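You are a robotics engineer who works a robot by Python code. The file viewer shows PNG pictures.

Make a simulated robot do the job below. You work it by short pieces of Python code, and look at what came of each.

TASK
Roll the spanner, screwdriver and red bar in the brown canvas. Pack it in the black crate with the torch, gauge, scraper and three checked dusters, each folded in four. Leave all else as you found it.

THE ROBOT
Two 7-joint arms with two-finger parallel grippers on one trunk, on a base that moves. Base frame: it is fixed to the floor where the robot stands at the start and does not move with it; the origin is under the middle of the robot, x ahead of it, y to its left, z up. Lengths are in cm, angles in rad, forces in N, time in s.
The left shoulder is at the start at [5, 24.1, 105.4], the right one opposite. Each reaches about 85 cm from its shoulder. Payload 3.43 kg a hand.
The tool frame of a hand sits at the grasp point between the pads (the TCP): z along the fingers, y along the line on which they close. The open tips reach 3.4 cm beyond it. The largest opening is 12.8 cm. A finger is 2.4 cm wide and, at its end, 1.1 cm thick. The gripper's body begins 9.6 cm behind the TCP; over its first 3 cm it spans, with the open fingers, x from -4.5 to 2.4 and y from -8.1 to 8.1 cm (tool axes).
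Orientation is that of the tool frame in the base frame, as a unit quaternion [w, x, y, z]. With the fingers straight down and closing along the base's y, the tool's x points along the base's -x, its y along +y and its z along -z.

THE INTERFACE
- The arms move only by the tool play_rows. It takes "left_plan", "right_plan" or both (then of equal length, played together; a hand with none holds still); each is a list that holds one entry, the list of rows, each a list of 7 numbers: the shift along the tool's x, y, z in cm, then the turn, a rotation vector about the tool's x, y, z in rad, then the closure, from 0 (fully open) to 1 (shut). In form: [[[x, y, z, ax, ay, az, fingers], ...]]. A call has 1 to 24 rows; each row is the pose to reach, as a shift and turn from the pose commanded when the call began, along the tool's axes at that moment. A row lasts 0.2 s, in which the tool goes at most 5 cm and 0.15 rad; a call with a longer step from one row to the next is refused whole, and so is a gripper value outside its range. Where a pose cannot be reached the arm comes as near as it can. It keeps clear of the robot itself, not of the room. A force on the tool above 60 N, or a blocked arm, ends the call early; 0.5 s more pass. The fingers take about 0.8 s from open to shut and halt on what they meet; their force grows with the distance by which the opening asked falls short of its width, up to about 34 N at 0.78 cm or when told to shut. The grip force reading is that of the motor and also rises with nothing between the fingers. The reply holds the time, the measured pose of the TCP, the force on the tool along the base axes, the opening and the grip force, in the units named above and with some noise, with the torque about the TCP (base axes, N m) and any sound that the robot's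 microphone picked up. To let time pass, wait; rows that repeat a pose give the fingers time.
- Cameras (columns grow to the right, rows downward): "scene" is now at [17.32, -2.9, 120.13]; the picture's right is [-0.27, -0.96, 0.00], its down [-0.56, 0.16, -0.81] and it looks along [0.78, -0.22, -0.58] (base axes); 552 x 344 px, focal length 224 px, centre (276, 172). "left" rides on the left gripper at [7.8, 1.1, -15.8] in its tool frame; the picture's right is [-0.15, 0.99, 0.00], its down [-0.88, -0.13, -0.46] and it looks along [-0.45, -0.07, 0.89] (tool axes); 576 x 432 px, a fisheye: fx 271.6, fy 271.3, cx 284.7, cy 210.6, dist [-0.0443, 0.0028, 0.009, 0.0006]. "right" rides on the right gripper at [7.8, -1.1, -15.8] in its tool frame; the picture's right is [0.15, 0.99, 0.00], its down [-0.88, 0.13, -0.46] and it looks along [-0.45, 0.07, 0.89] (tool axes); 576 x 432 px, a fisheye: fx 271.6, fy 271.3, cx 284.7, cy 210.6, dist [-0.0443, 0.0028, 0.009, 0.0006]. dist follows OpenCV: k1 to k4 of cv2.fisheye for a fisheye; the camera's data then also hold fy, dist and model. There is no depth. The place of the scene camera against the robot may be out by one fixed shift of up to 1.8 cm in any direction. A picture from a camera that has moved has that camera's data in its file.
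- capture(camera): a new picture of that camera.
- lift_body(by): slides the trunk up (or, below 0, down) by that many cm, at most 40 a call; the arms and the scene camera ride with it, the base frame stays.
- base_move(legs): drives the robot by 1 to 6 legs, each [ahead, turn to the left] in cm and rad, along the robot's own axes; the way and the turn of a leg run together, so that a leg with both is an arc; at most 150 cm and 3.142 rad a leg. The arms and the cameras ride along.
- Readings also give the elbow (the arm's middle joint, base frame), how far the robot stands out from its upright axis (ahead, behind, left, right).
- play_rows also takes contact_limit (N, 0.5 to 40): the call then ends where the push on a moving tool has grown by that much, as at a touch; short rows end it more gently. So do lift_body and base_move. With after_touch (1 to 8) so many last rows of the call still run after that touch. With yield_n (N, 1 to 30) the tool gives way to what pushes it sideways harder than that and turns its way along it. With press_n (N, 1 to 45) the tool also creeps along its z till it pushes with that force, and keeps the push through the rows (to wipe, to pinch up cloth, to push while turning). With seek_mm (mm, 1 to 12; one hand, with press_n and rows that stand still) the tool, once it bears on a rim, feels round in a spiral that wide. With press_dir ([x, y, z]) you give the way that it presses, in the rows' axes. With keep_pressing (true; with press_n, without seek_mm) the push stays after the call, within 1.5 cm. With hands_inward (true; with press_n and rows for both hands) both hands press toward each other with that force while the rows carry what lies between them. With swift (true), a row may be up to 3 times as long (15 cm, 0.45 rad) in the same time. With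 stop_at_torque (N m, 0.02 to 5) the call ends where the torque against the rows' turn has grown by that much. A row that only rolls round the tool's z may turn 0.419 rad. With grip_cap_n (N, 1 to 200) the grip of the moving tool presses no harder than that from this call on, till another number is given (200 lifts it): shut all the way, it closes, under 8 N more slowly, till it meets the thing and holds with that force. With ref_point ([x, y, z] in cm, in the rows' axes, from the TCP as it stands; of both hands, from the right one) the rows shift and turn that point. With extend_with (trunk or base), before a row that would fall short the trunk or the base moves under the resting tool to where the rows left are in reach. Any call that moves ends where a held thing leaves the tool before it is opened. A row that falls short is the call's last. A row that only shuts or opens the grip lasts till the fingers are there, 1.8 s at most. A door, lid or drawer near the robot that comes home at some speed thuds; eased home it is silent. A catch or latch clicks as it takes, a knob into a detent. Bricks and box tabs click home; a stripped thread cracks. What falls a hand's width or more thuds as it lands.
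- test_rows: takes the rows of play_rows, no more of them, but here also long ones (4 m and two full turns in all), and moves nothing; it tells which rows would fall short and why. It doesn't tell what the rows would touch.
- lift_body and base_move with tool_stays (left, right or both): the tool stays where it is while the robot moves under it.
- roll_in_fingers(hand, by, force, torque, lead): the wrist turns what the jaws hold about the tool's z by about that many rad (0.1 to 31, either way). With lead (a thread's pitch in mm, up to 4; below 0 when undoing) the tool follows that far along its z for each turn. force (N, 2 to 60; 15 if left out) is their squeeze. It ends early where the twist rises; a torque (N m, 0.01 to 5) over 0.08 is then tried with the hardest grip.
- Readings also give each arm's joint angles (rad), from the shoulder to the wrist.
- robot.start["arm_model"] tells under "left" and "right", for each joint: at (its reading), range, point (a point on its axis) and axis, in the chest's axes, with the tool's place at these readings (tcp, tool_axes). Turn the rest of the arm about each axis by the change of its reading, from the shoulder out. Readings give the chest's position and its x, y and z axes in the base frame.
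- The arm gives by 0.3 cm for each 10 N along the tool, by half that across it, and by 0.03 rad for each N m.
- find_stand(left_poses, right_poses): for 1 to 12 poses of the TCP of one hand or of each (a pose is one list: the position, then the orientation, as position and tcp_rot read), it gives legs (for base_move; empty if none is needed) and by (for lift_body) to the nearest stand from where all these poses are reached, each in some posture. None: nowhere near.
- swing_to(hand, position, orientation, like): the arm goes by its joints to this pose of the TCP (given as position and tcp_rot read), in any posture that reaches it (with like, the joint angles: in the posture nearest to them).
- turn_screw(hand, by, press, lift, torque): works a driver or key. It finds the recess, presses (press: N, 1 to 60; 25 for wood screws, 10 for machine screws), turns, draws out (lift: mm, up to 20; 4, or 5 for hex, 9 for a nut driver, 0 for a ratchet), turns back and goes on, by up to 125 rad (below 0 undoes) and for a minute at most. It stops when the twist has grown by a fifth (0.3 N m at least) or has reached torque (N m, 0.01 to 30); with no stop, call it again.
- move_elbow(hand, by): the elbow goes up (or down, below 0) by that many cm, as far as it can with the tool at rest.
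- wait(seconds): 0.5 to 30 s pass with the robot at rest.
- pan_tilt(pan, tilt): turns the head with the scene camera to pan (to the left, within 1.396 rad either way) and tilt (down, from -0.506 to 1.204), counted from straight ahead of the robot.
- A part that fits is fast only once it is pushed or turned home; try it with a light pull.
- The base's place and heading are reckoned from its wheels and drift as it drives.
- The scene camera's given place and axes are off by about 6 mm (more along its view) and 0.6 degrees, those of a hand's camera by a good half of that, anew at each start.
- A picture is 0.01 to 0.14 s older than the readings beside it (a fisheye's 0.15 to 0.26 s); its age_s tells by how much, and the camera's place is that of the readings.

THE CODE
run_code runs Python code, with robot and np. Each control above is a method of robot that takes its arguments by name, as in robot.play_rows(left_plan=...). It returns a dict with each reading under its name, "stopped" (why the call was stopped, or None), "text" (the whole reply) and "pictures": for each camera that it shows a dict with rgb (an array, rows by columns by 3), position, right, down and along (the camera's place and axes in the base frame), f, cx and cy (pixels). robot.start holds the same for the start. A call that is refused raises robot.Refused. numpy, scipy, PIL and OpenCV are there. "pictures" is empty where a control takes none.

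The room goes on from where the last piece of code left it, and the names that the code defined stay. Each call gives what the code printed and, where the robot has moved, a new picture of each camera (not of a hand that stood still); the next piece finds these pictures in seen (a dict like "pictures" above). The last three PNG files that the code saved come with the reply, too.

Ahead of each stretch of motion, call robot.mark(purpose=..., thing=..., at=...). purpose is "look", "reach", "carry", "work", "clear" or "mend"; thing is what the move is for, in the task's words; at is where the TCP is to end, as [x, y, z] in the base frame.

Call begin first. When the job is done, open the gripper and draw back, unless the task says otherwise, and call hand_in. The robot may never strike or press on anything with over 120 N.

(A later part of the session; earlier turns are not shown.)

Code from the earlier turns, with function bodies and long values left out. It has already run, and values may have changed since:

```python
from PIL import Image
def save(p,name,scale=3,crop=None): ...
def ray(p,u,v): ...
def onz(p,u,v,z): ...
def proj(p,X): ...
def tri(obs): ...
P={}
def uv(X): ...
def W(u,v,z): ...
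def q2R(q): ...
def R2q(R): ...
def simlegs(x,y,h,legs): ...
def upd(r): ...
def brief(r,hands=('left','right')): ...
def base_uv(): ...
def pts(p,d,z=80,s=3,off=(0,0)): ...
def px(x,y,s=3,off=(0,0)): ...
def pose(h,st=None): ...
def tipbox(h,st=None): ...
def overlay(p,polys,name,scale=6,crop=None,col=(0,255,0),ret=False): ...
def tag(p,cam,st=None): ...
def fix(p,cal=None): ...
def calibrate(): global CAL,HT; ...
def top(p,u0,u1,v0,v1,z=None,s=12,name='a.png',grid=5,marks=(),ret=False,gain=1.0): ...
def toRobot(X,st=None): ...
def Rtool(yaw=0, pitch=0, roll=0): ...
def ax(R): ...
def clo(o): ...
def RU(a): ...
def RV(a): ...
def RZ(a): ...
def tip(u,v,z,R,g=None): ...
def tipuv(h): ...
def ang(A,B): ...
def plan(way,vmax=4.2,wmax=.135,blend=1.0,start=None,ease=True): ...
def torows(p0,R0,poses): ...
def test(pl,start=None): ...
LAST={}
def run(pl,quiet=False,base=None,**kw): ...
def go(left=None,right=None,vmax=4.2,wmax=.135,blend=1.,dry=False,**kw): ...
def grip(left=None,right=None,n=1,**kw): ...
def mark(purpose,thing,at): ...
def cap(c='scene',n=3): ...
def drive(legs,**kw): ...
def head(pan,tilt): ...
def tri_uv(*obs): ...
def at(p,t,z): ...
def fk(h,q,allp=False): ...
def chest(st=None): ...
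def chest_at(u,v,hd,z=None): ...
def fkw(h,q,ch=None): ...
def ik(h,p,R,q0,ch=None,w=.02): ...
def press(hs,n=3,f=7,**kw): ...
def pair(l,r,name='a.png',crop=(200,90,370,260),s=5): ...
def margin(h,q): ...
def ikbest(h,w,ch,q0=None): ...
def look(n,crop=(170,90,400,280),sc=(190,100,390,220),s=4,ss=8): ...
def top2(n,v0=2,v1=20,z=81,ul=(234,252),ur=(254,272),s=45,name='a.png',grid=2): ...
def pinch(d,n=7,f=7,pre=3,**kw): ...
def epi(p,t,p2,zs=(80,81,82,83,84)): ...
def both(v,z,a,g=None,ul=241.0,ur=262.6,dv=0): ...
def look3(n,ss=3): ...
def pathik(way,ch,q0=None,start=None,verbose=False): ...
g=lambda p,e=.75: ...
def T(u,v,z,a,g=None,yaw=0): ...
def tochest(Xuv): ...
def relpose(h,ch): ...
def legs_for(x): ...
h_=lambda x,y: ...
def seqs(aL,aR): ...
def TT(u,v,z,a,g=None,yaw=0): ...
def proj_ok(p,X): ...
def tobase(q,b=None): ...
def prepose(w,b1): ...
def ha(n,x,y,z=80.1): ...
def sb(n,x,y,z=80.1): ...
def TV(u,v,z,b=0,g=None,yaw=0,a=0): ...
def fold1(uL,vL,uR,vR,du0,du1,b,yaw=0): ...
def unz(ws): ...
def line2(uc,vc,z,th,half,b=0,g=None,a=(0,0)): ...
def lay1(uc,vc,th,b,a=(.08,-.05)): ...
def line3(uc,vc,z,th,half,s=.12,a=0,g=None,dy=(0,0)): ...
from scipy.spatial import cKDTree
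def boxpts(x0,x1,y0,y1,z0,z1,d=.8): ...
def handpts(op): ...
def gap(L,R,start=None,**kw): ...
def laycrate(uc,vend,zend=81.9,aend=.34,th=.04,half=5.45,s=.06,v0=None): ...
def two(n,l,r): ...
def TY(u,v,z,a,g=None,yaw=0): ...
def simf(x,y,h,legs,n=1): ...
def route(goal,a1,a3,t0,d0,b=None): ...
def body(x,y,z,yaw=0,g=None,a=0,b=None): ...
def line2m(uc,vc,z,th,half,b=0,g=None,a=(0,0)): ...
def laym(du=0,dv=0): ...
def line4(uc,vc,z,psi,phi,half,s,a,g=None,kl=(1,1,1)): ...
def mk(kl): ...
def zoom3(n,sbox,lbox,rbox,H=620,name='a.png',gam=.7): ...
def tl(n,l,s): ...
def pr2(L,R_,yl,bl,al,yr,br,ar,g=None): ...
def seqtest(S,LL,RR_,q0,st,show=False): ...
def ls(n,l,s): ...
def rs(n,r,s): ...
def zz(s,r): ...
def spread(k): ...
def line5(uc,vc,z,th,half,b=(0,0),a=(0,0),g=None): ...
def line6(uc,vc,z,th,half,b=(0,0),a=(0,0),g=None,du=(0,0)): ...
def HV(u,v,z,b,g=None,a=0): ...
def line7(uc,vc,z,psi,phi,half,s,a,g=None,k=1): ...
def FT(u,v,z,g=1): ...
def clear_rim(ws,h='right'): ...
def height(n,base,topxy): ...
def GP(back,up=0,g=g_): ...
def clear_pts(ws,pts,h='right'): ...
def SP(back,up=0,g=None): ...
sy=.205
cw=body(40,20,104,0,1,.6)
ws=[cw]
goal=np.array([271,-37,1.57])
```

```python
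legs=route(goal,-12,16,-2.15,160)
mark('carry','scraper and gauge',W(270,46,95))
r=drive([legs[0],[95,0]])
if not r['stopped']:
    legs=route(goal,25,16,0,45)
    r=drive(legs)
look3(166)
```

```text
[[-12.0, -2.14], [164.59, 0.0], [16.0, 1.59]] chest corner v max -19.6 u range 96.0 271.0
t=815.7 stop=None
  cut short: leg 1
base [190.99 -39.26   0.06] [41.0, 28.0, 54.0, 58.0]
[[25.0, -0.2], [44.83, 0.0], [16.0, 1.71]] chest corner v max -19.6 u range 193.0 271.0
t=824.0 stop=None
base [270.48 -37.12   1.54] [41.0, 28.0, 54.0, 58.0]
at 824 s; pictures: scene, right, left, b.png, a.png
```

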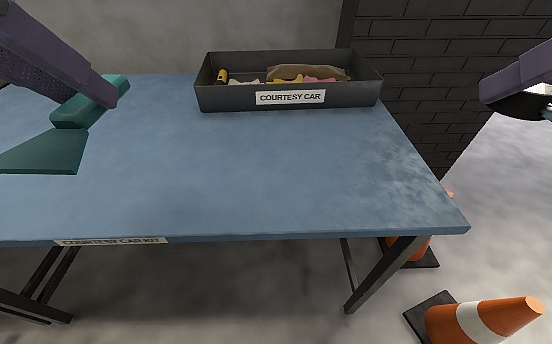

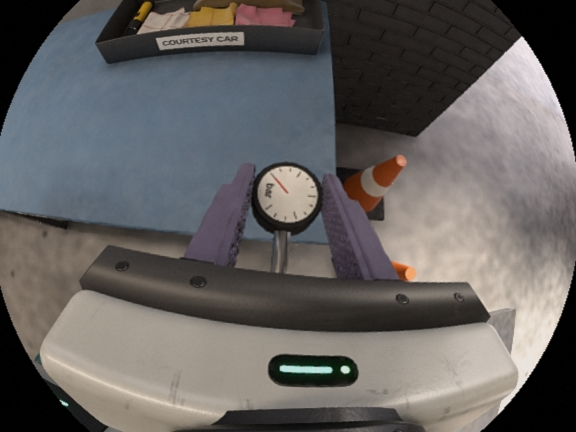

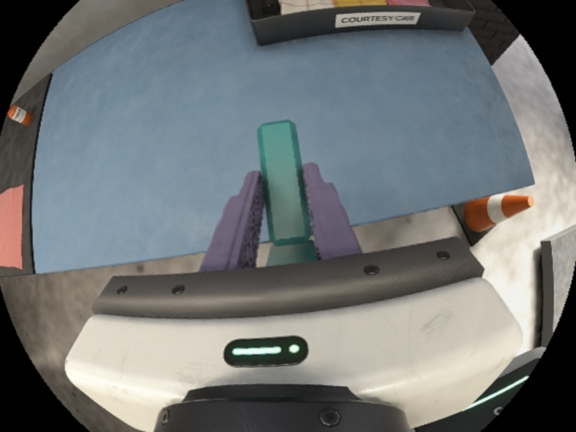

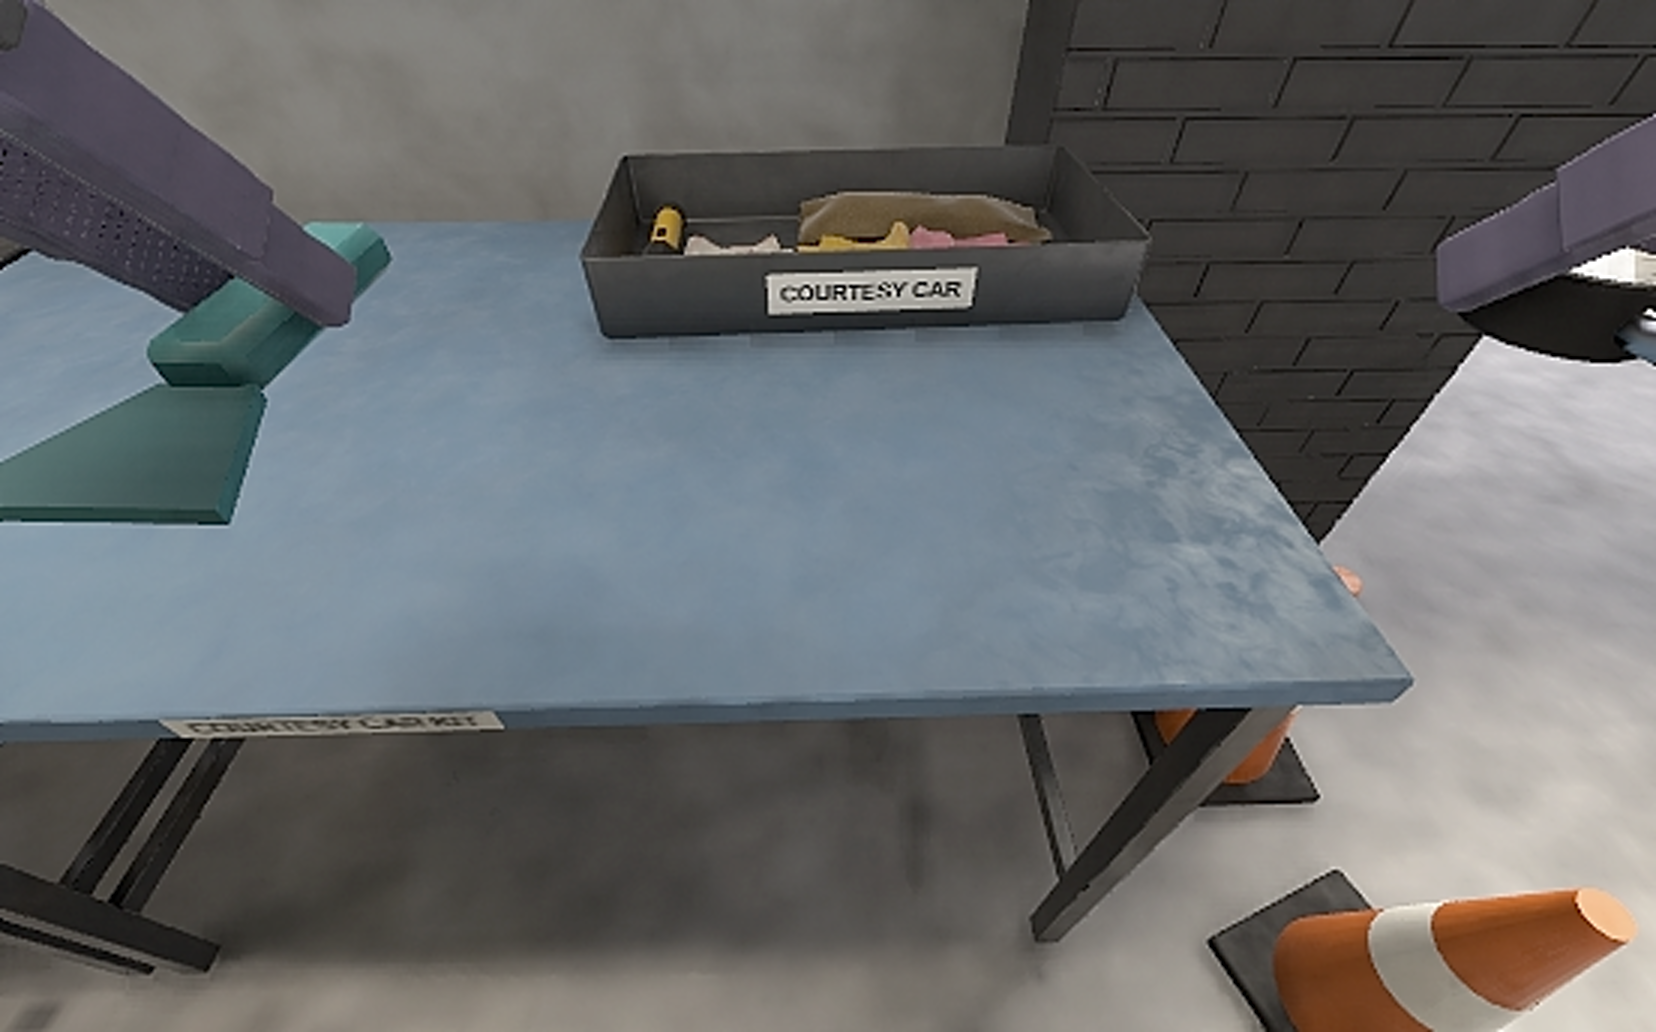

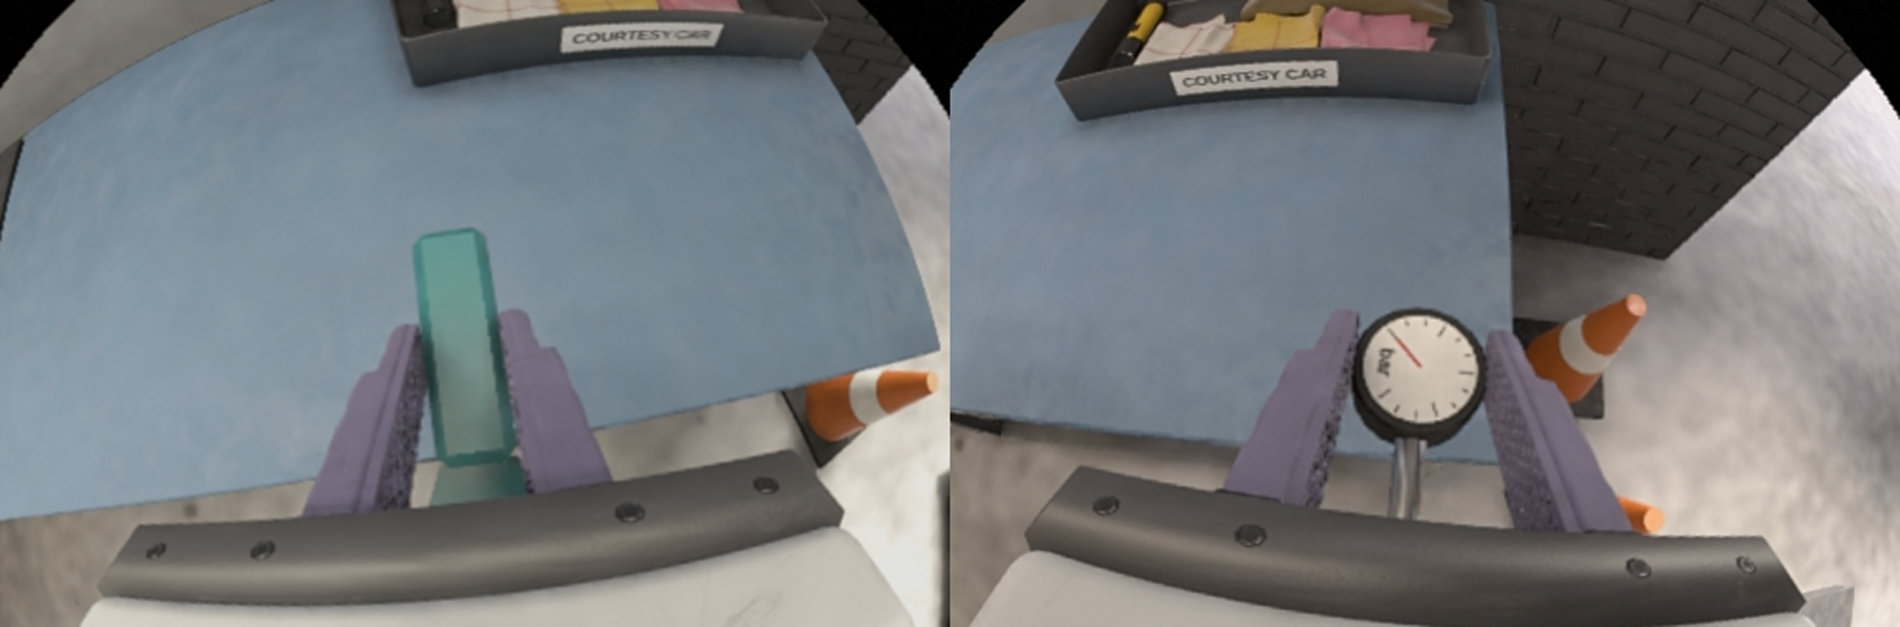

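```python
n=166
print('fl',two(n,(402,38),(1057,80)),ls(n,(402,38),(582,260)),sb(n,582,260,88.2))
print('fr',two(n,(826,20),(1489,56)),rs(n,(1489,56),(1150,238)),sb(n,1150,238,88.2))
print('bl,br',sb(n,622,157,88.2),sb(n,1059,145,88.2))
print('bench edge',sb(n,0,720,80),sb(n,700,704,80),sb(n,1410,680,80), ha(n,0,519,80),ha(n,700,405,80),ha(n,1200,440,80))
print('leg',sb(n,1045,940,0),sb(n,1030,918,0))
print(LAST['r']['text'][:600])
Image.fromarray(np.hstack([top(P[k],246,310,28,66,z=82,s=14,ret=True,gain=1.4) for k in('r155','l155') if k in P])).save('a.png')
```

```text
fl (array([250.25,  40.57,  87.91]), array([0.05, 0.05])) (array([250.18,  40.27,  88.13]), array([0.13, 0.13])) [250.19  39.91  88.2 ]
fr (array([303.27,  43.28,  88.18]), array([0.12, 0.12])) (array([303.05,  42.77,  88.63]), array([0.21, 0.21])) [303.57  44.18  88.2 ]
bl,br [248.36  67.22  88.2 ] [301.67  71.28  88.2 ]
bench edge [224.74  -0.57  80.  ] [264.55  -0.08  80.  ] [307.04   0.96  80.  ] [181.26  -1.23  80.  ] [270.99   0.5   80.  ] [279.67   0.19  80.  ]
leg [304.57   4.58   0.  ] [302.98   7.49   0.  ]
t: 824.0
left_position: [237.4, -84.04, 106.62]
left_tcp_rot: [-0.167, 0.79, 0.536, 0.245]
left_ft_force: [-0.3, -1.4, 0.9]
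left_wrist_torque: [-0.01, -0.22, 0.3]
left_opening: 3.12
left_grasp_force: 19.9
left_joint angles: [2.541, 0.955, -1.742, 2.279, -1.325, 1.532, 1.295]
left_elbow: [202.9, -94.0, 121.0]
right_position: [278.99, -100.96, 107.56]
right_tcp_rot: [-0.193, 0.778, 0.526, 0.286]
right_ft_force: [-2.2, -0.7, -0.6]
right_wrist_torque: [-0.11, -0.19, 0.04]
right_opening: 4.96
right_grasp_force: 20.0
right_joint angles: [2.59, 1.175, -1.731, 2.368, -1.396, 1.581, 1.19]
right_elbow:
at 824 s; pictures: a.png
```

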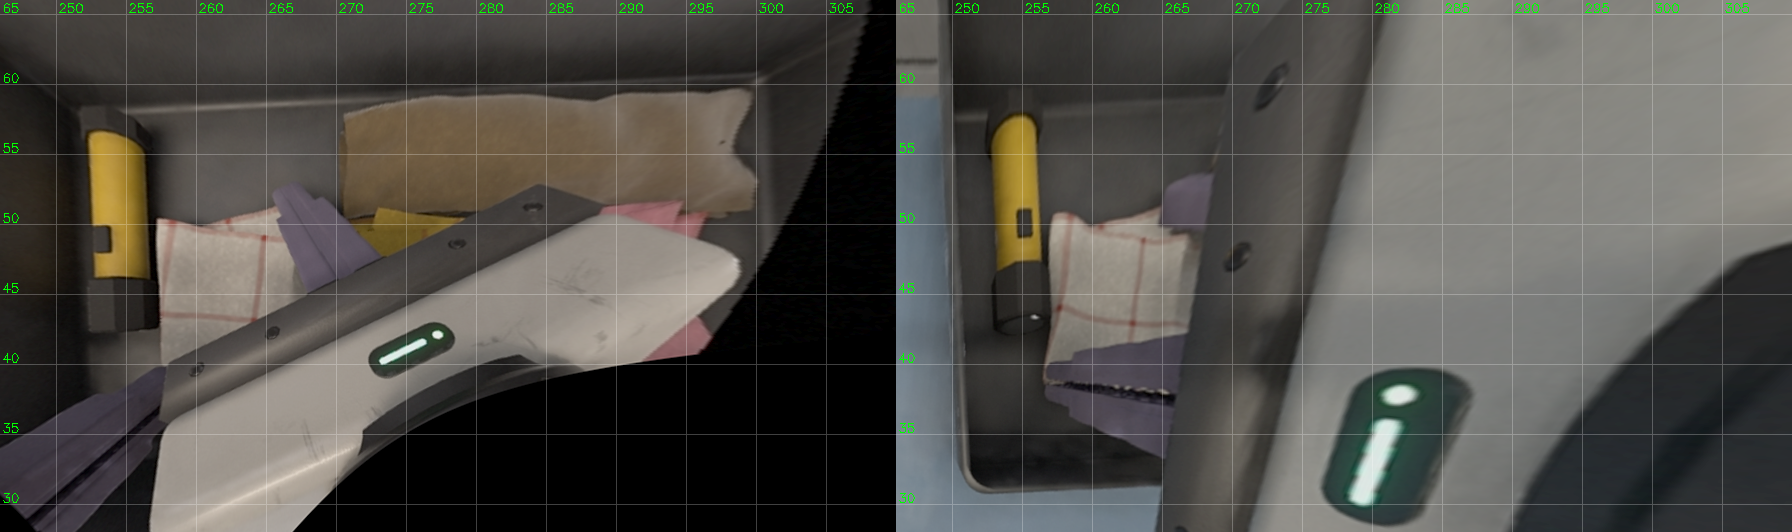

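```python
drive([[15.2,0]])
look3(167)
```

```text
t=825.7 stop=None
base [271.06 -21.92   1.54] [41.0, 28.0, 54.0, 58.0]
at 826 s; pictures: scene, right, left, b.png, a.png
```

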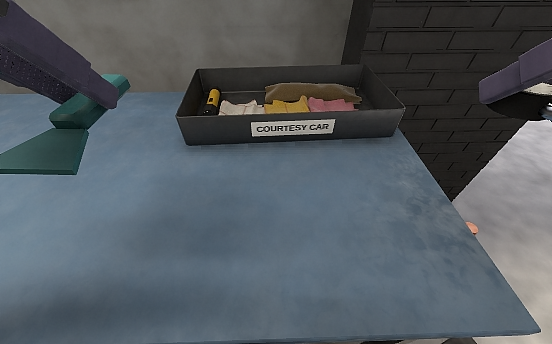

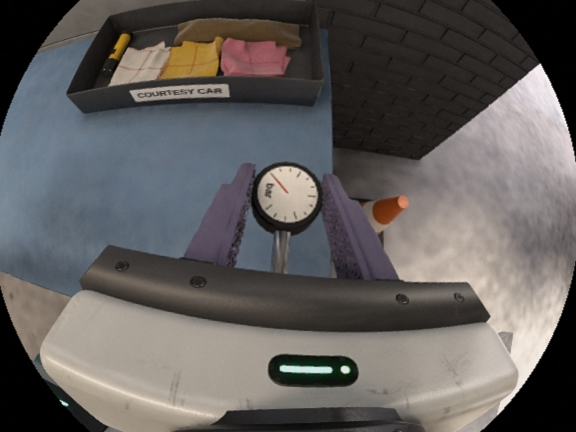

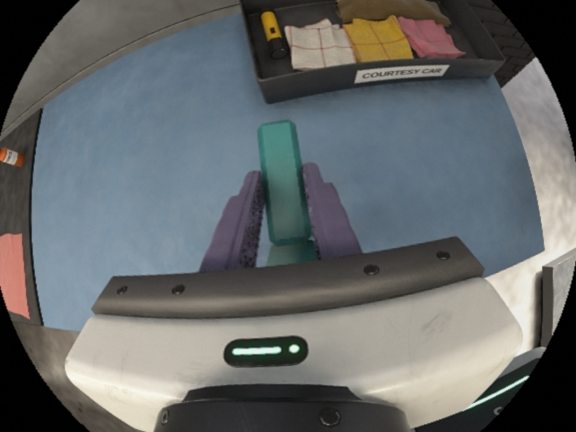

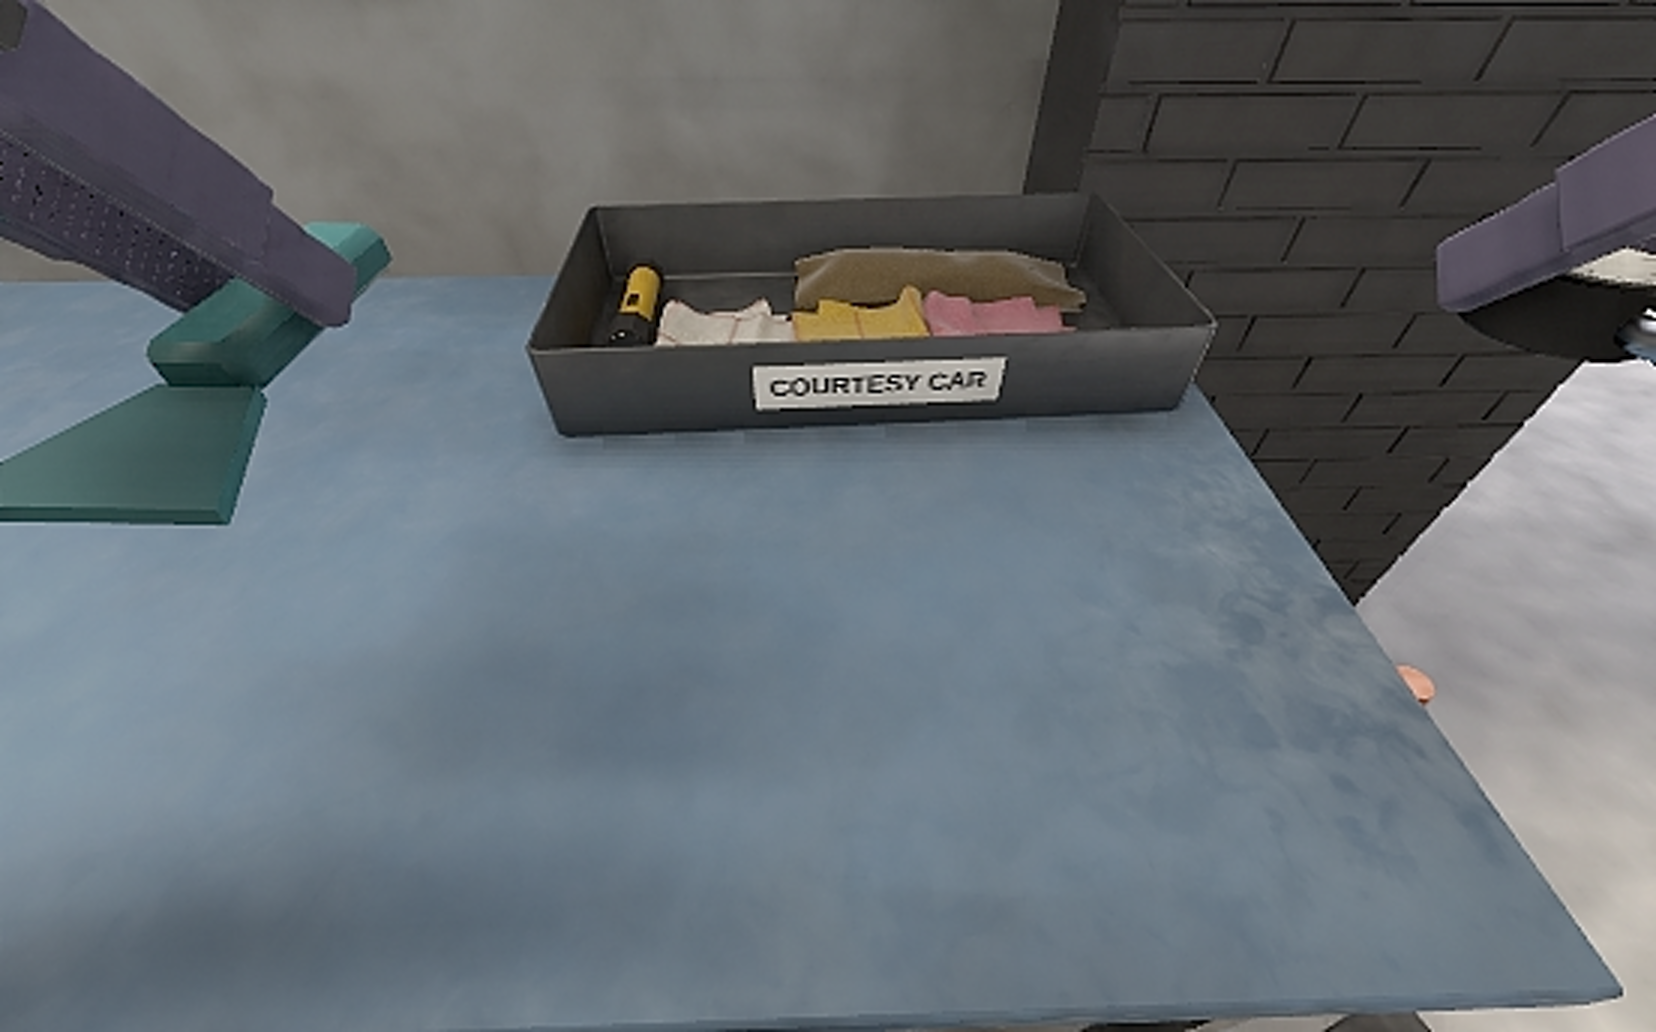

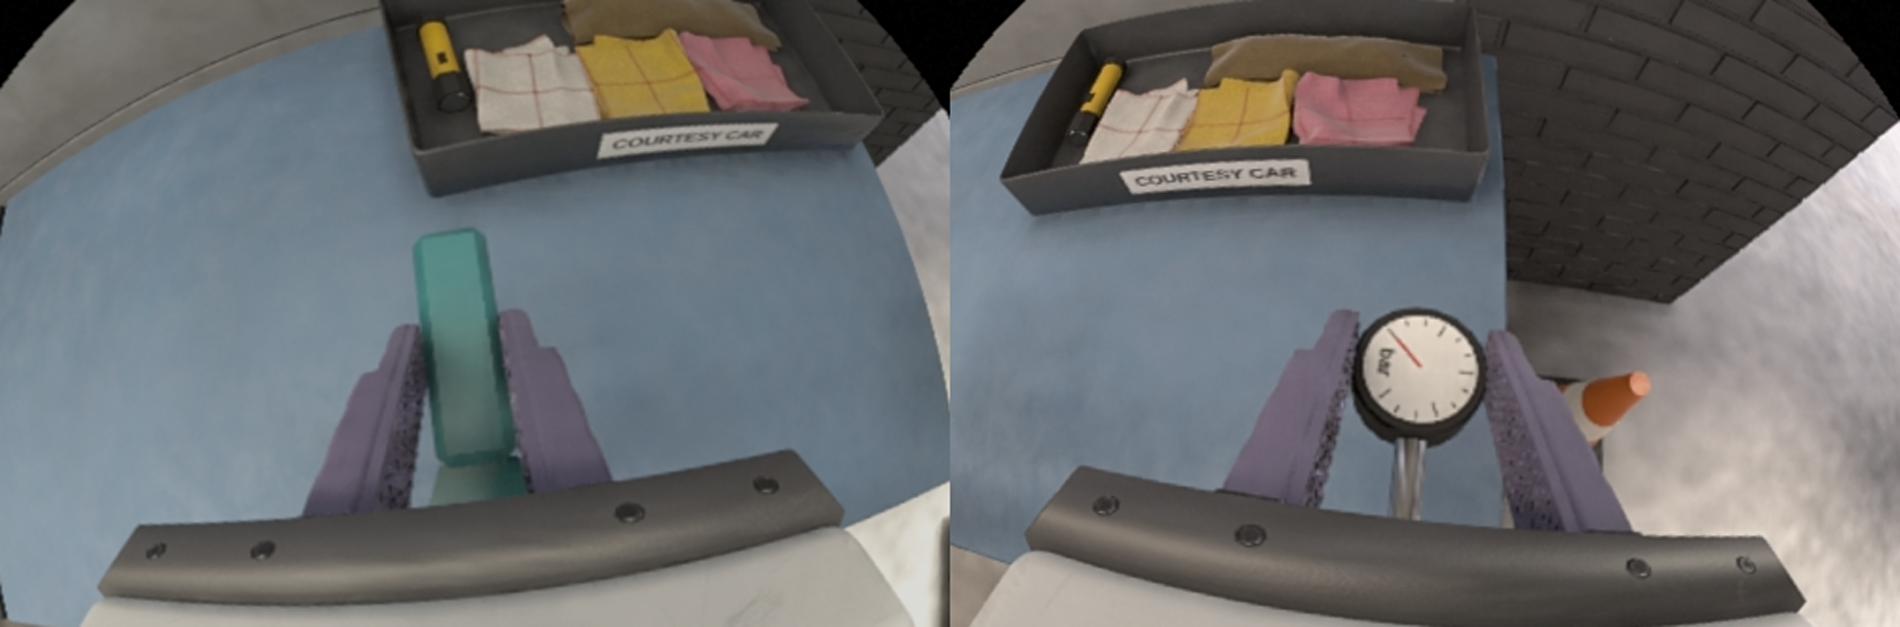

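```python
n=167
print('fl',two(n,(415,151),(1001,178)),'fr',two(n,(884,115),(1487,151)))
zoom3(n,None,(260,0,480,90),None,H=720,name='b.png',gam=.8)
zoom3(n,None,None,(90,0,330,100),H=720,name='c.png',gam=.8)
Image.fromarray(np.vstack([top(P[k+'167'],246,306,38,70,z=81.8,s=22,ret=True,gain=1.3) for k in 'lr'])).save('a.png')
```

```text
fl (array([250.23,  40.36,  88.  ]), array([0.07, 0.07])) fr (array([303.11,  43.06,  88.46]), array([0.01, 0.01]))
at 826 s; pictures: b.png, c.png, a.png
```

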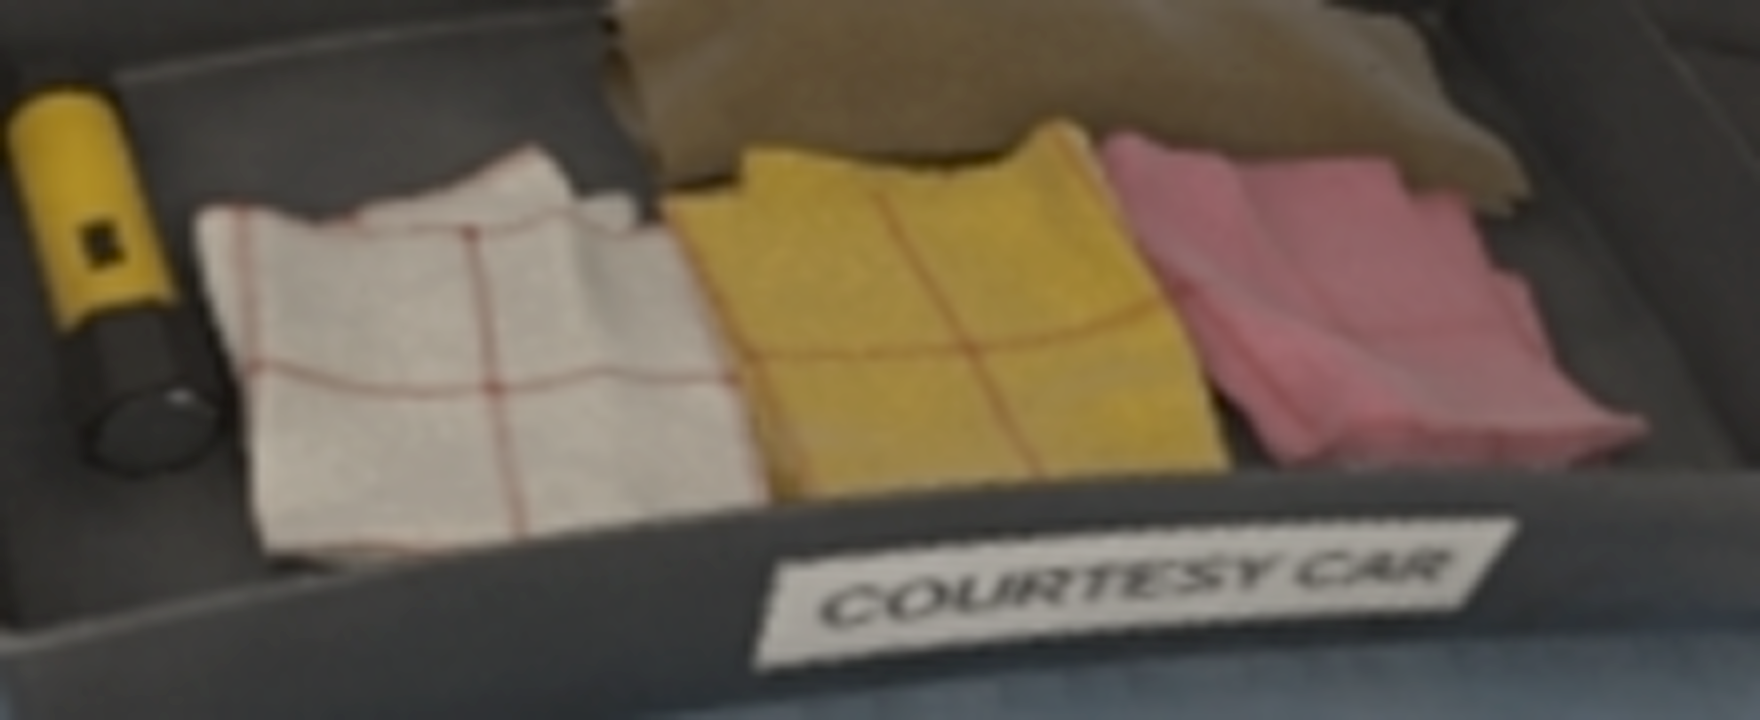

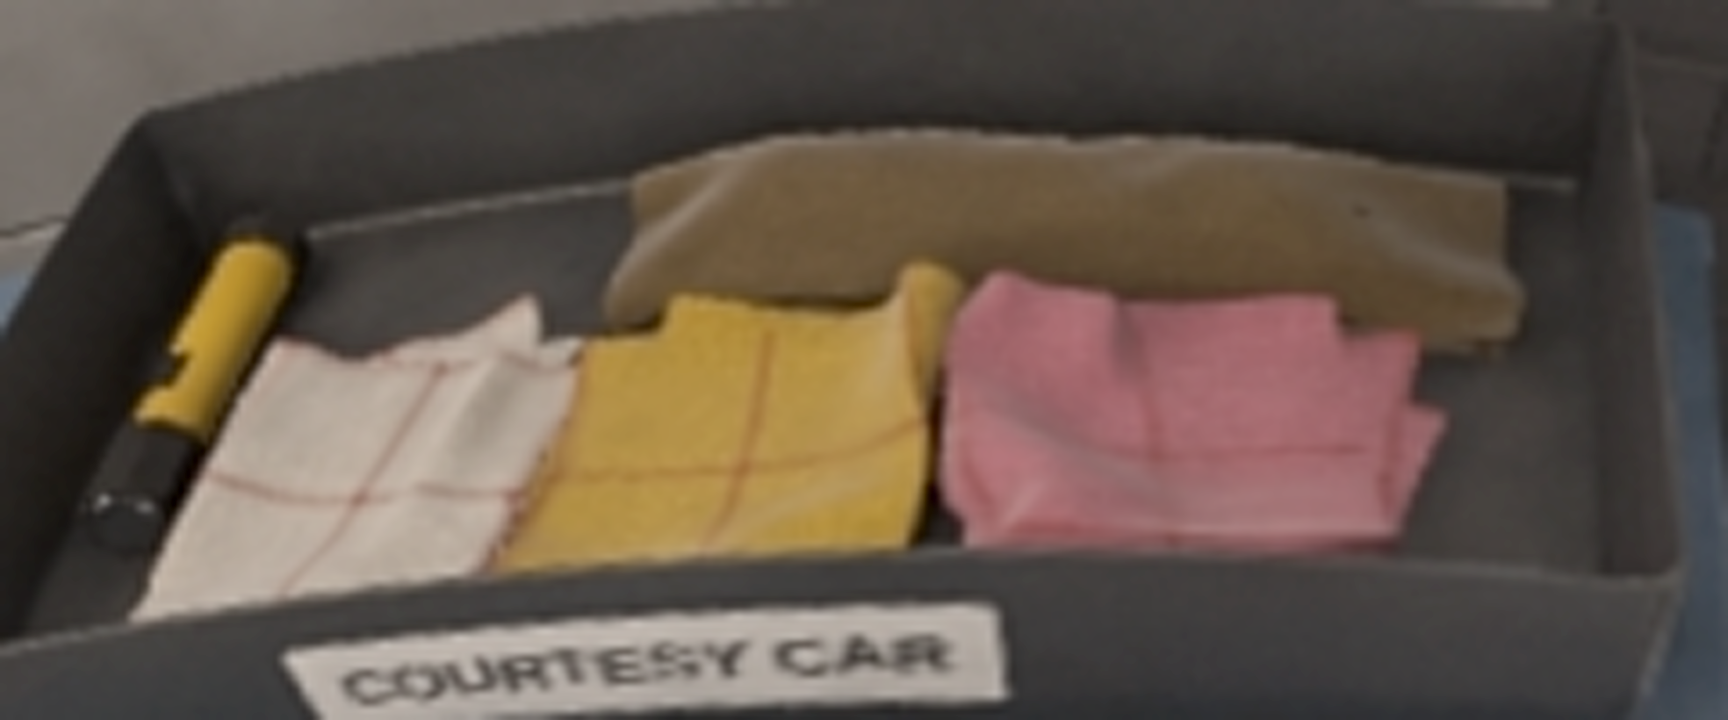

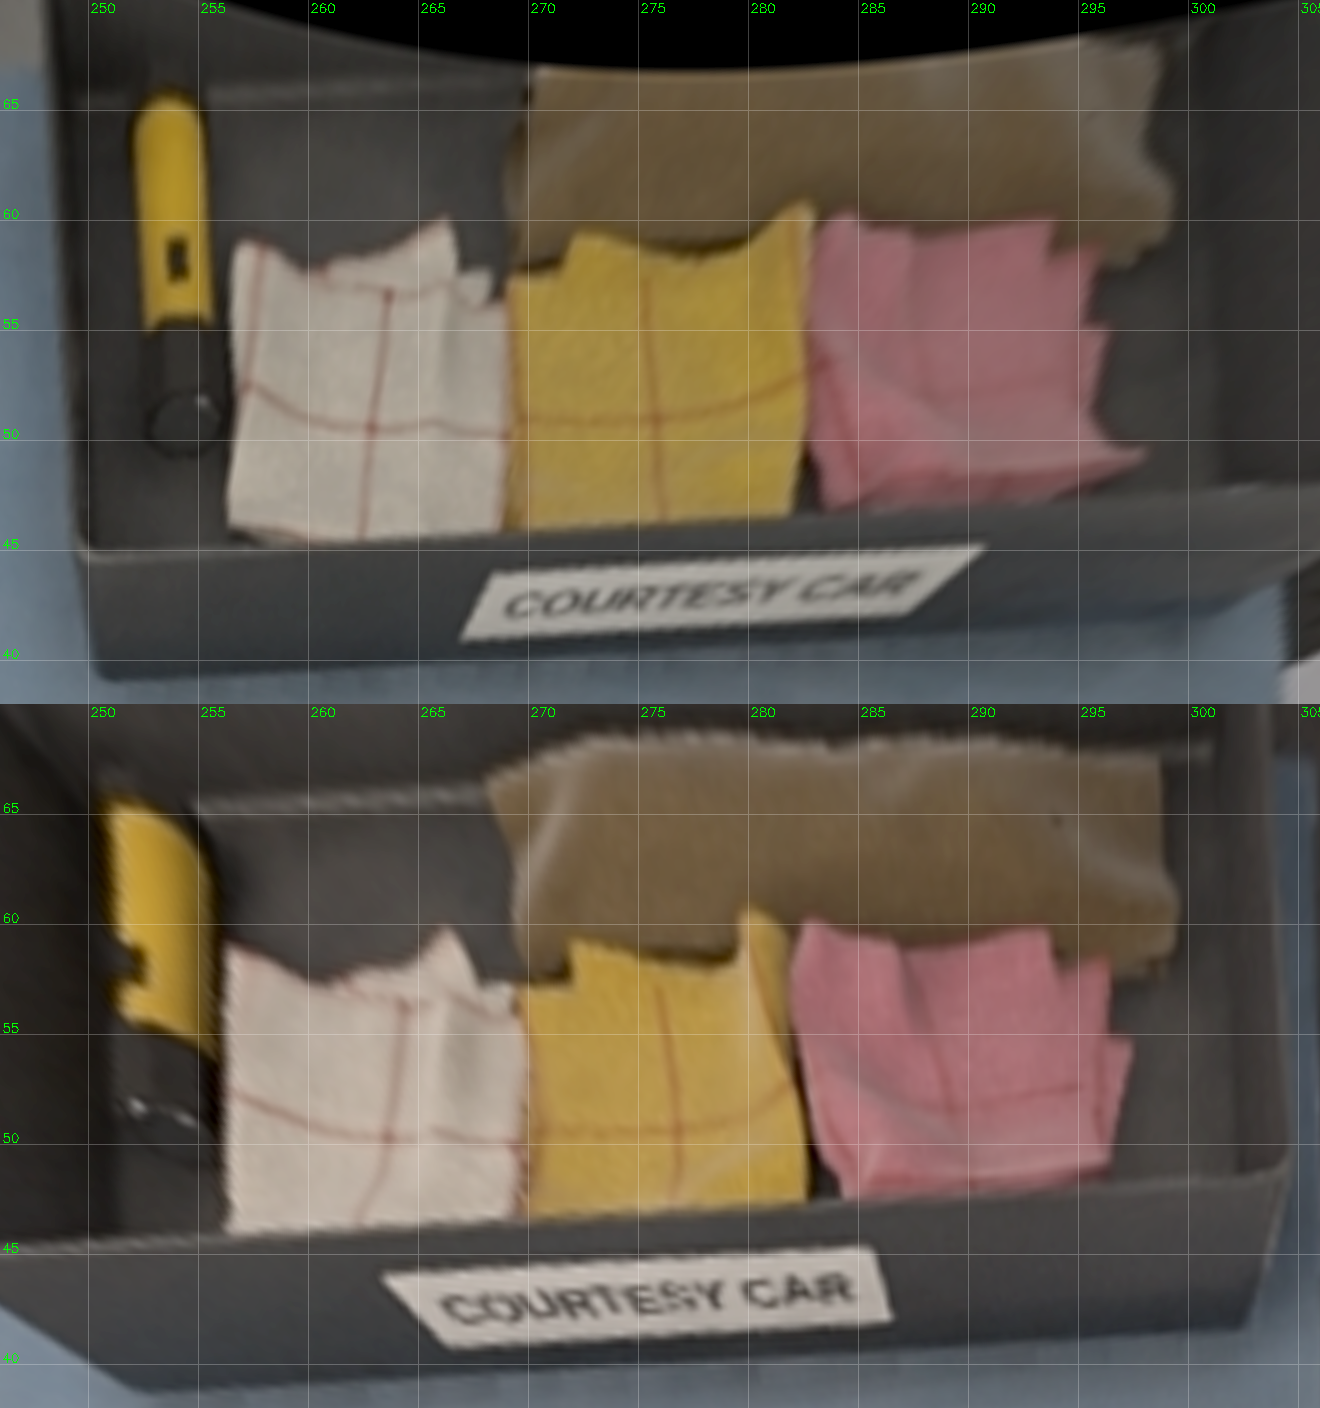

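```python
def clear_rim(ws,h='right',start=None):
    fl=np.array([250.23,40.36]);fr=np.array([303.2,43.1]);bl=fl+[-1.5,27.2];br=fr+[-1.5,27.2]
    pts=np.vstack([np.c_[np.linspace(p,q,120),np.full(120,z)] for p,q in((fl,fr),(fl,bl),(bl,br),(fr,br)) for z in(82,84,86,88.2)])
    t=cKDTree(np.array([W(*x) for x in pts]));pl=plan({h:ws},start=start)
    return np.round([t.query(handpts(12.8*(1-g))@R.T+p)[0].min() for p,R,g in pl[h]],1)
def zl(x,y): return (P['l167'],(260+x/8,y/8))
def zr(x,y): return (P['r167'],(90+x/7.2,y/7.2))
print('white',tri_uv(zl(492,386),zr(360,497)),tri_uv(zl(472,233),zr(440,370)),'yellow',tri_uv(zl(970,347),zr(745,470)))
yl=-.17;yr=.2
def LP(z,dv=0,g=1): return T(263.3+dv*-np.sin(yl),55.6+dv*np.cos(yl),z,.6,g,yaw=yl)
def RP(z,dv=0,g=1): return T(275.3+dv*-np.sin(yr),55.0+dv*np.cos(yr),z,.8,g,yaw=yr)
L=[LP(95,-9),LP(91,-1.5),LP(85.5)]
Rr_=[T(292,34,100,.8,1,yaw=.2),T(290,42,97,.8,1,yaw=.28),T(289,44,96,.8,1,yaw=.3)]
print(go(L+[LP(82.1)],Rr_+[None],dry=True)['text'])
print(gap(L,Rr_),clear_rim(L+[LP(82.1)],'left'))
print(go(right=Rr_+[RP(92,-1),RP(82.4)],dry=True)['text'],clear_rim(Rr_+[RP(92,-1),RP(82.4)]))
print(pathik({'left':L+[LP(82.1)]},chest_at(*base_uv())))
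pl=plan({'left':L})['left']
print([tuple(np.round(uv(p+3.4*R[:,2]),1)[1:]) for p,R,g in pl])
```

```text
white (array([263.12,  51.16,  80.89]), array([0.08, 0.08])) (array([263.94,  57.  ,  81.02]), array([0.11, 0.11])) yellow (array([276.51,  51.76,  80.59]), array([0.12, 0.12]))
14 rows; every row is in reach
every row is in reach
[31.3 29.8 28.5 27.2 25.9 24.8 23.7 22.8 21.9 20.9 20.2 19.8 19.5] [24.  20.5 17.1 14.  10.9  8.4  7.2  7.7  9.4 10.   7.   4.7  4. ]
15 rows; every row is in reach
every row is in reach [27.7 24.  20.4 16.8 13.3 10.1  7.7  6.7  7.1  8.2  8.9  8.   4.3  1.4  0.6]
{'left': (np.float64(0.0), 9, array([0.48, 0.53, 0.68, 0.29, 1.27, 0.52, 1.73]), array([ 1.67,  0.13, -1.89,  0.72, -1.57,  0.91,  0.53]))}
[(np.float64(21.0), np.float64(103.2)), (np.float64(24.5), np.float64(102.1)), (np.float64(28.0), np.float64(101.0)), (np.float64(31.5), np.float64(99.9)), (np.float64(35.0), np.float64(98.7)), (np.float64(38.5), np.float64(97.6)), (np.float64(42.0), np.float64(96.5)), (np.float64(45.4), np.float64(95.3)), (np.float64(48.8), np.float64(93.8)), (np.float64(52.0), np.float64(91.9)), (np.float64(54.3), np.float64(89.2)), (np.float64(55.3), np.float64(86.6)), (np.float64(55.6), np.float64(85.5))]
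at 826 s; pictures: scene
```

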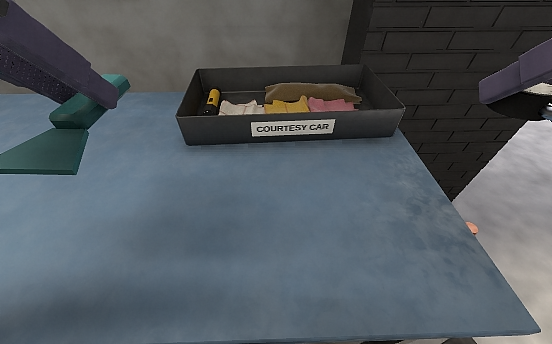

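```python
L=[LP(95.5,-8),LP(91,-.7),LP(84.6)]
mark('carry','scraper',LP(82.1)[0])
go(L,Rr_,vmax=[4.2,3.6,2.4])
look3(168)
```

```text
t=829.2 stop=None
  left joints allow a turn about the tool's z of: [3.491, -2.443]
  right joints allow a turn about the tool's z of: [2.269, -3.665]
 left tip=[263.3   55.62  84.59] err=[-0.    0.02 -0.01]/0.004 F=[ 1.05 -1.43  0.9 ] open=3.12 grip=19.1 q=[ 1.71  0.15 -1.85  0.77 -1.59  0.95  0.56]
 right tip=[289.03  44.02  95.96] err=[ 0.03  0.02 -0.04]/0.004 F=[-1.45 -1.27  0.7 ] open=4.96 grip=20.2 q=[ 2.03  0.76 -1.89  1.69 -1.75  0.89  0.73]
at 829 s; pictures: scene, right, left, b.png, a.png
```

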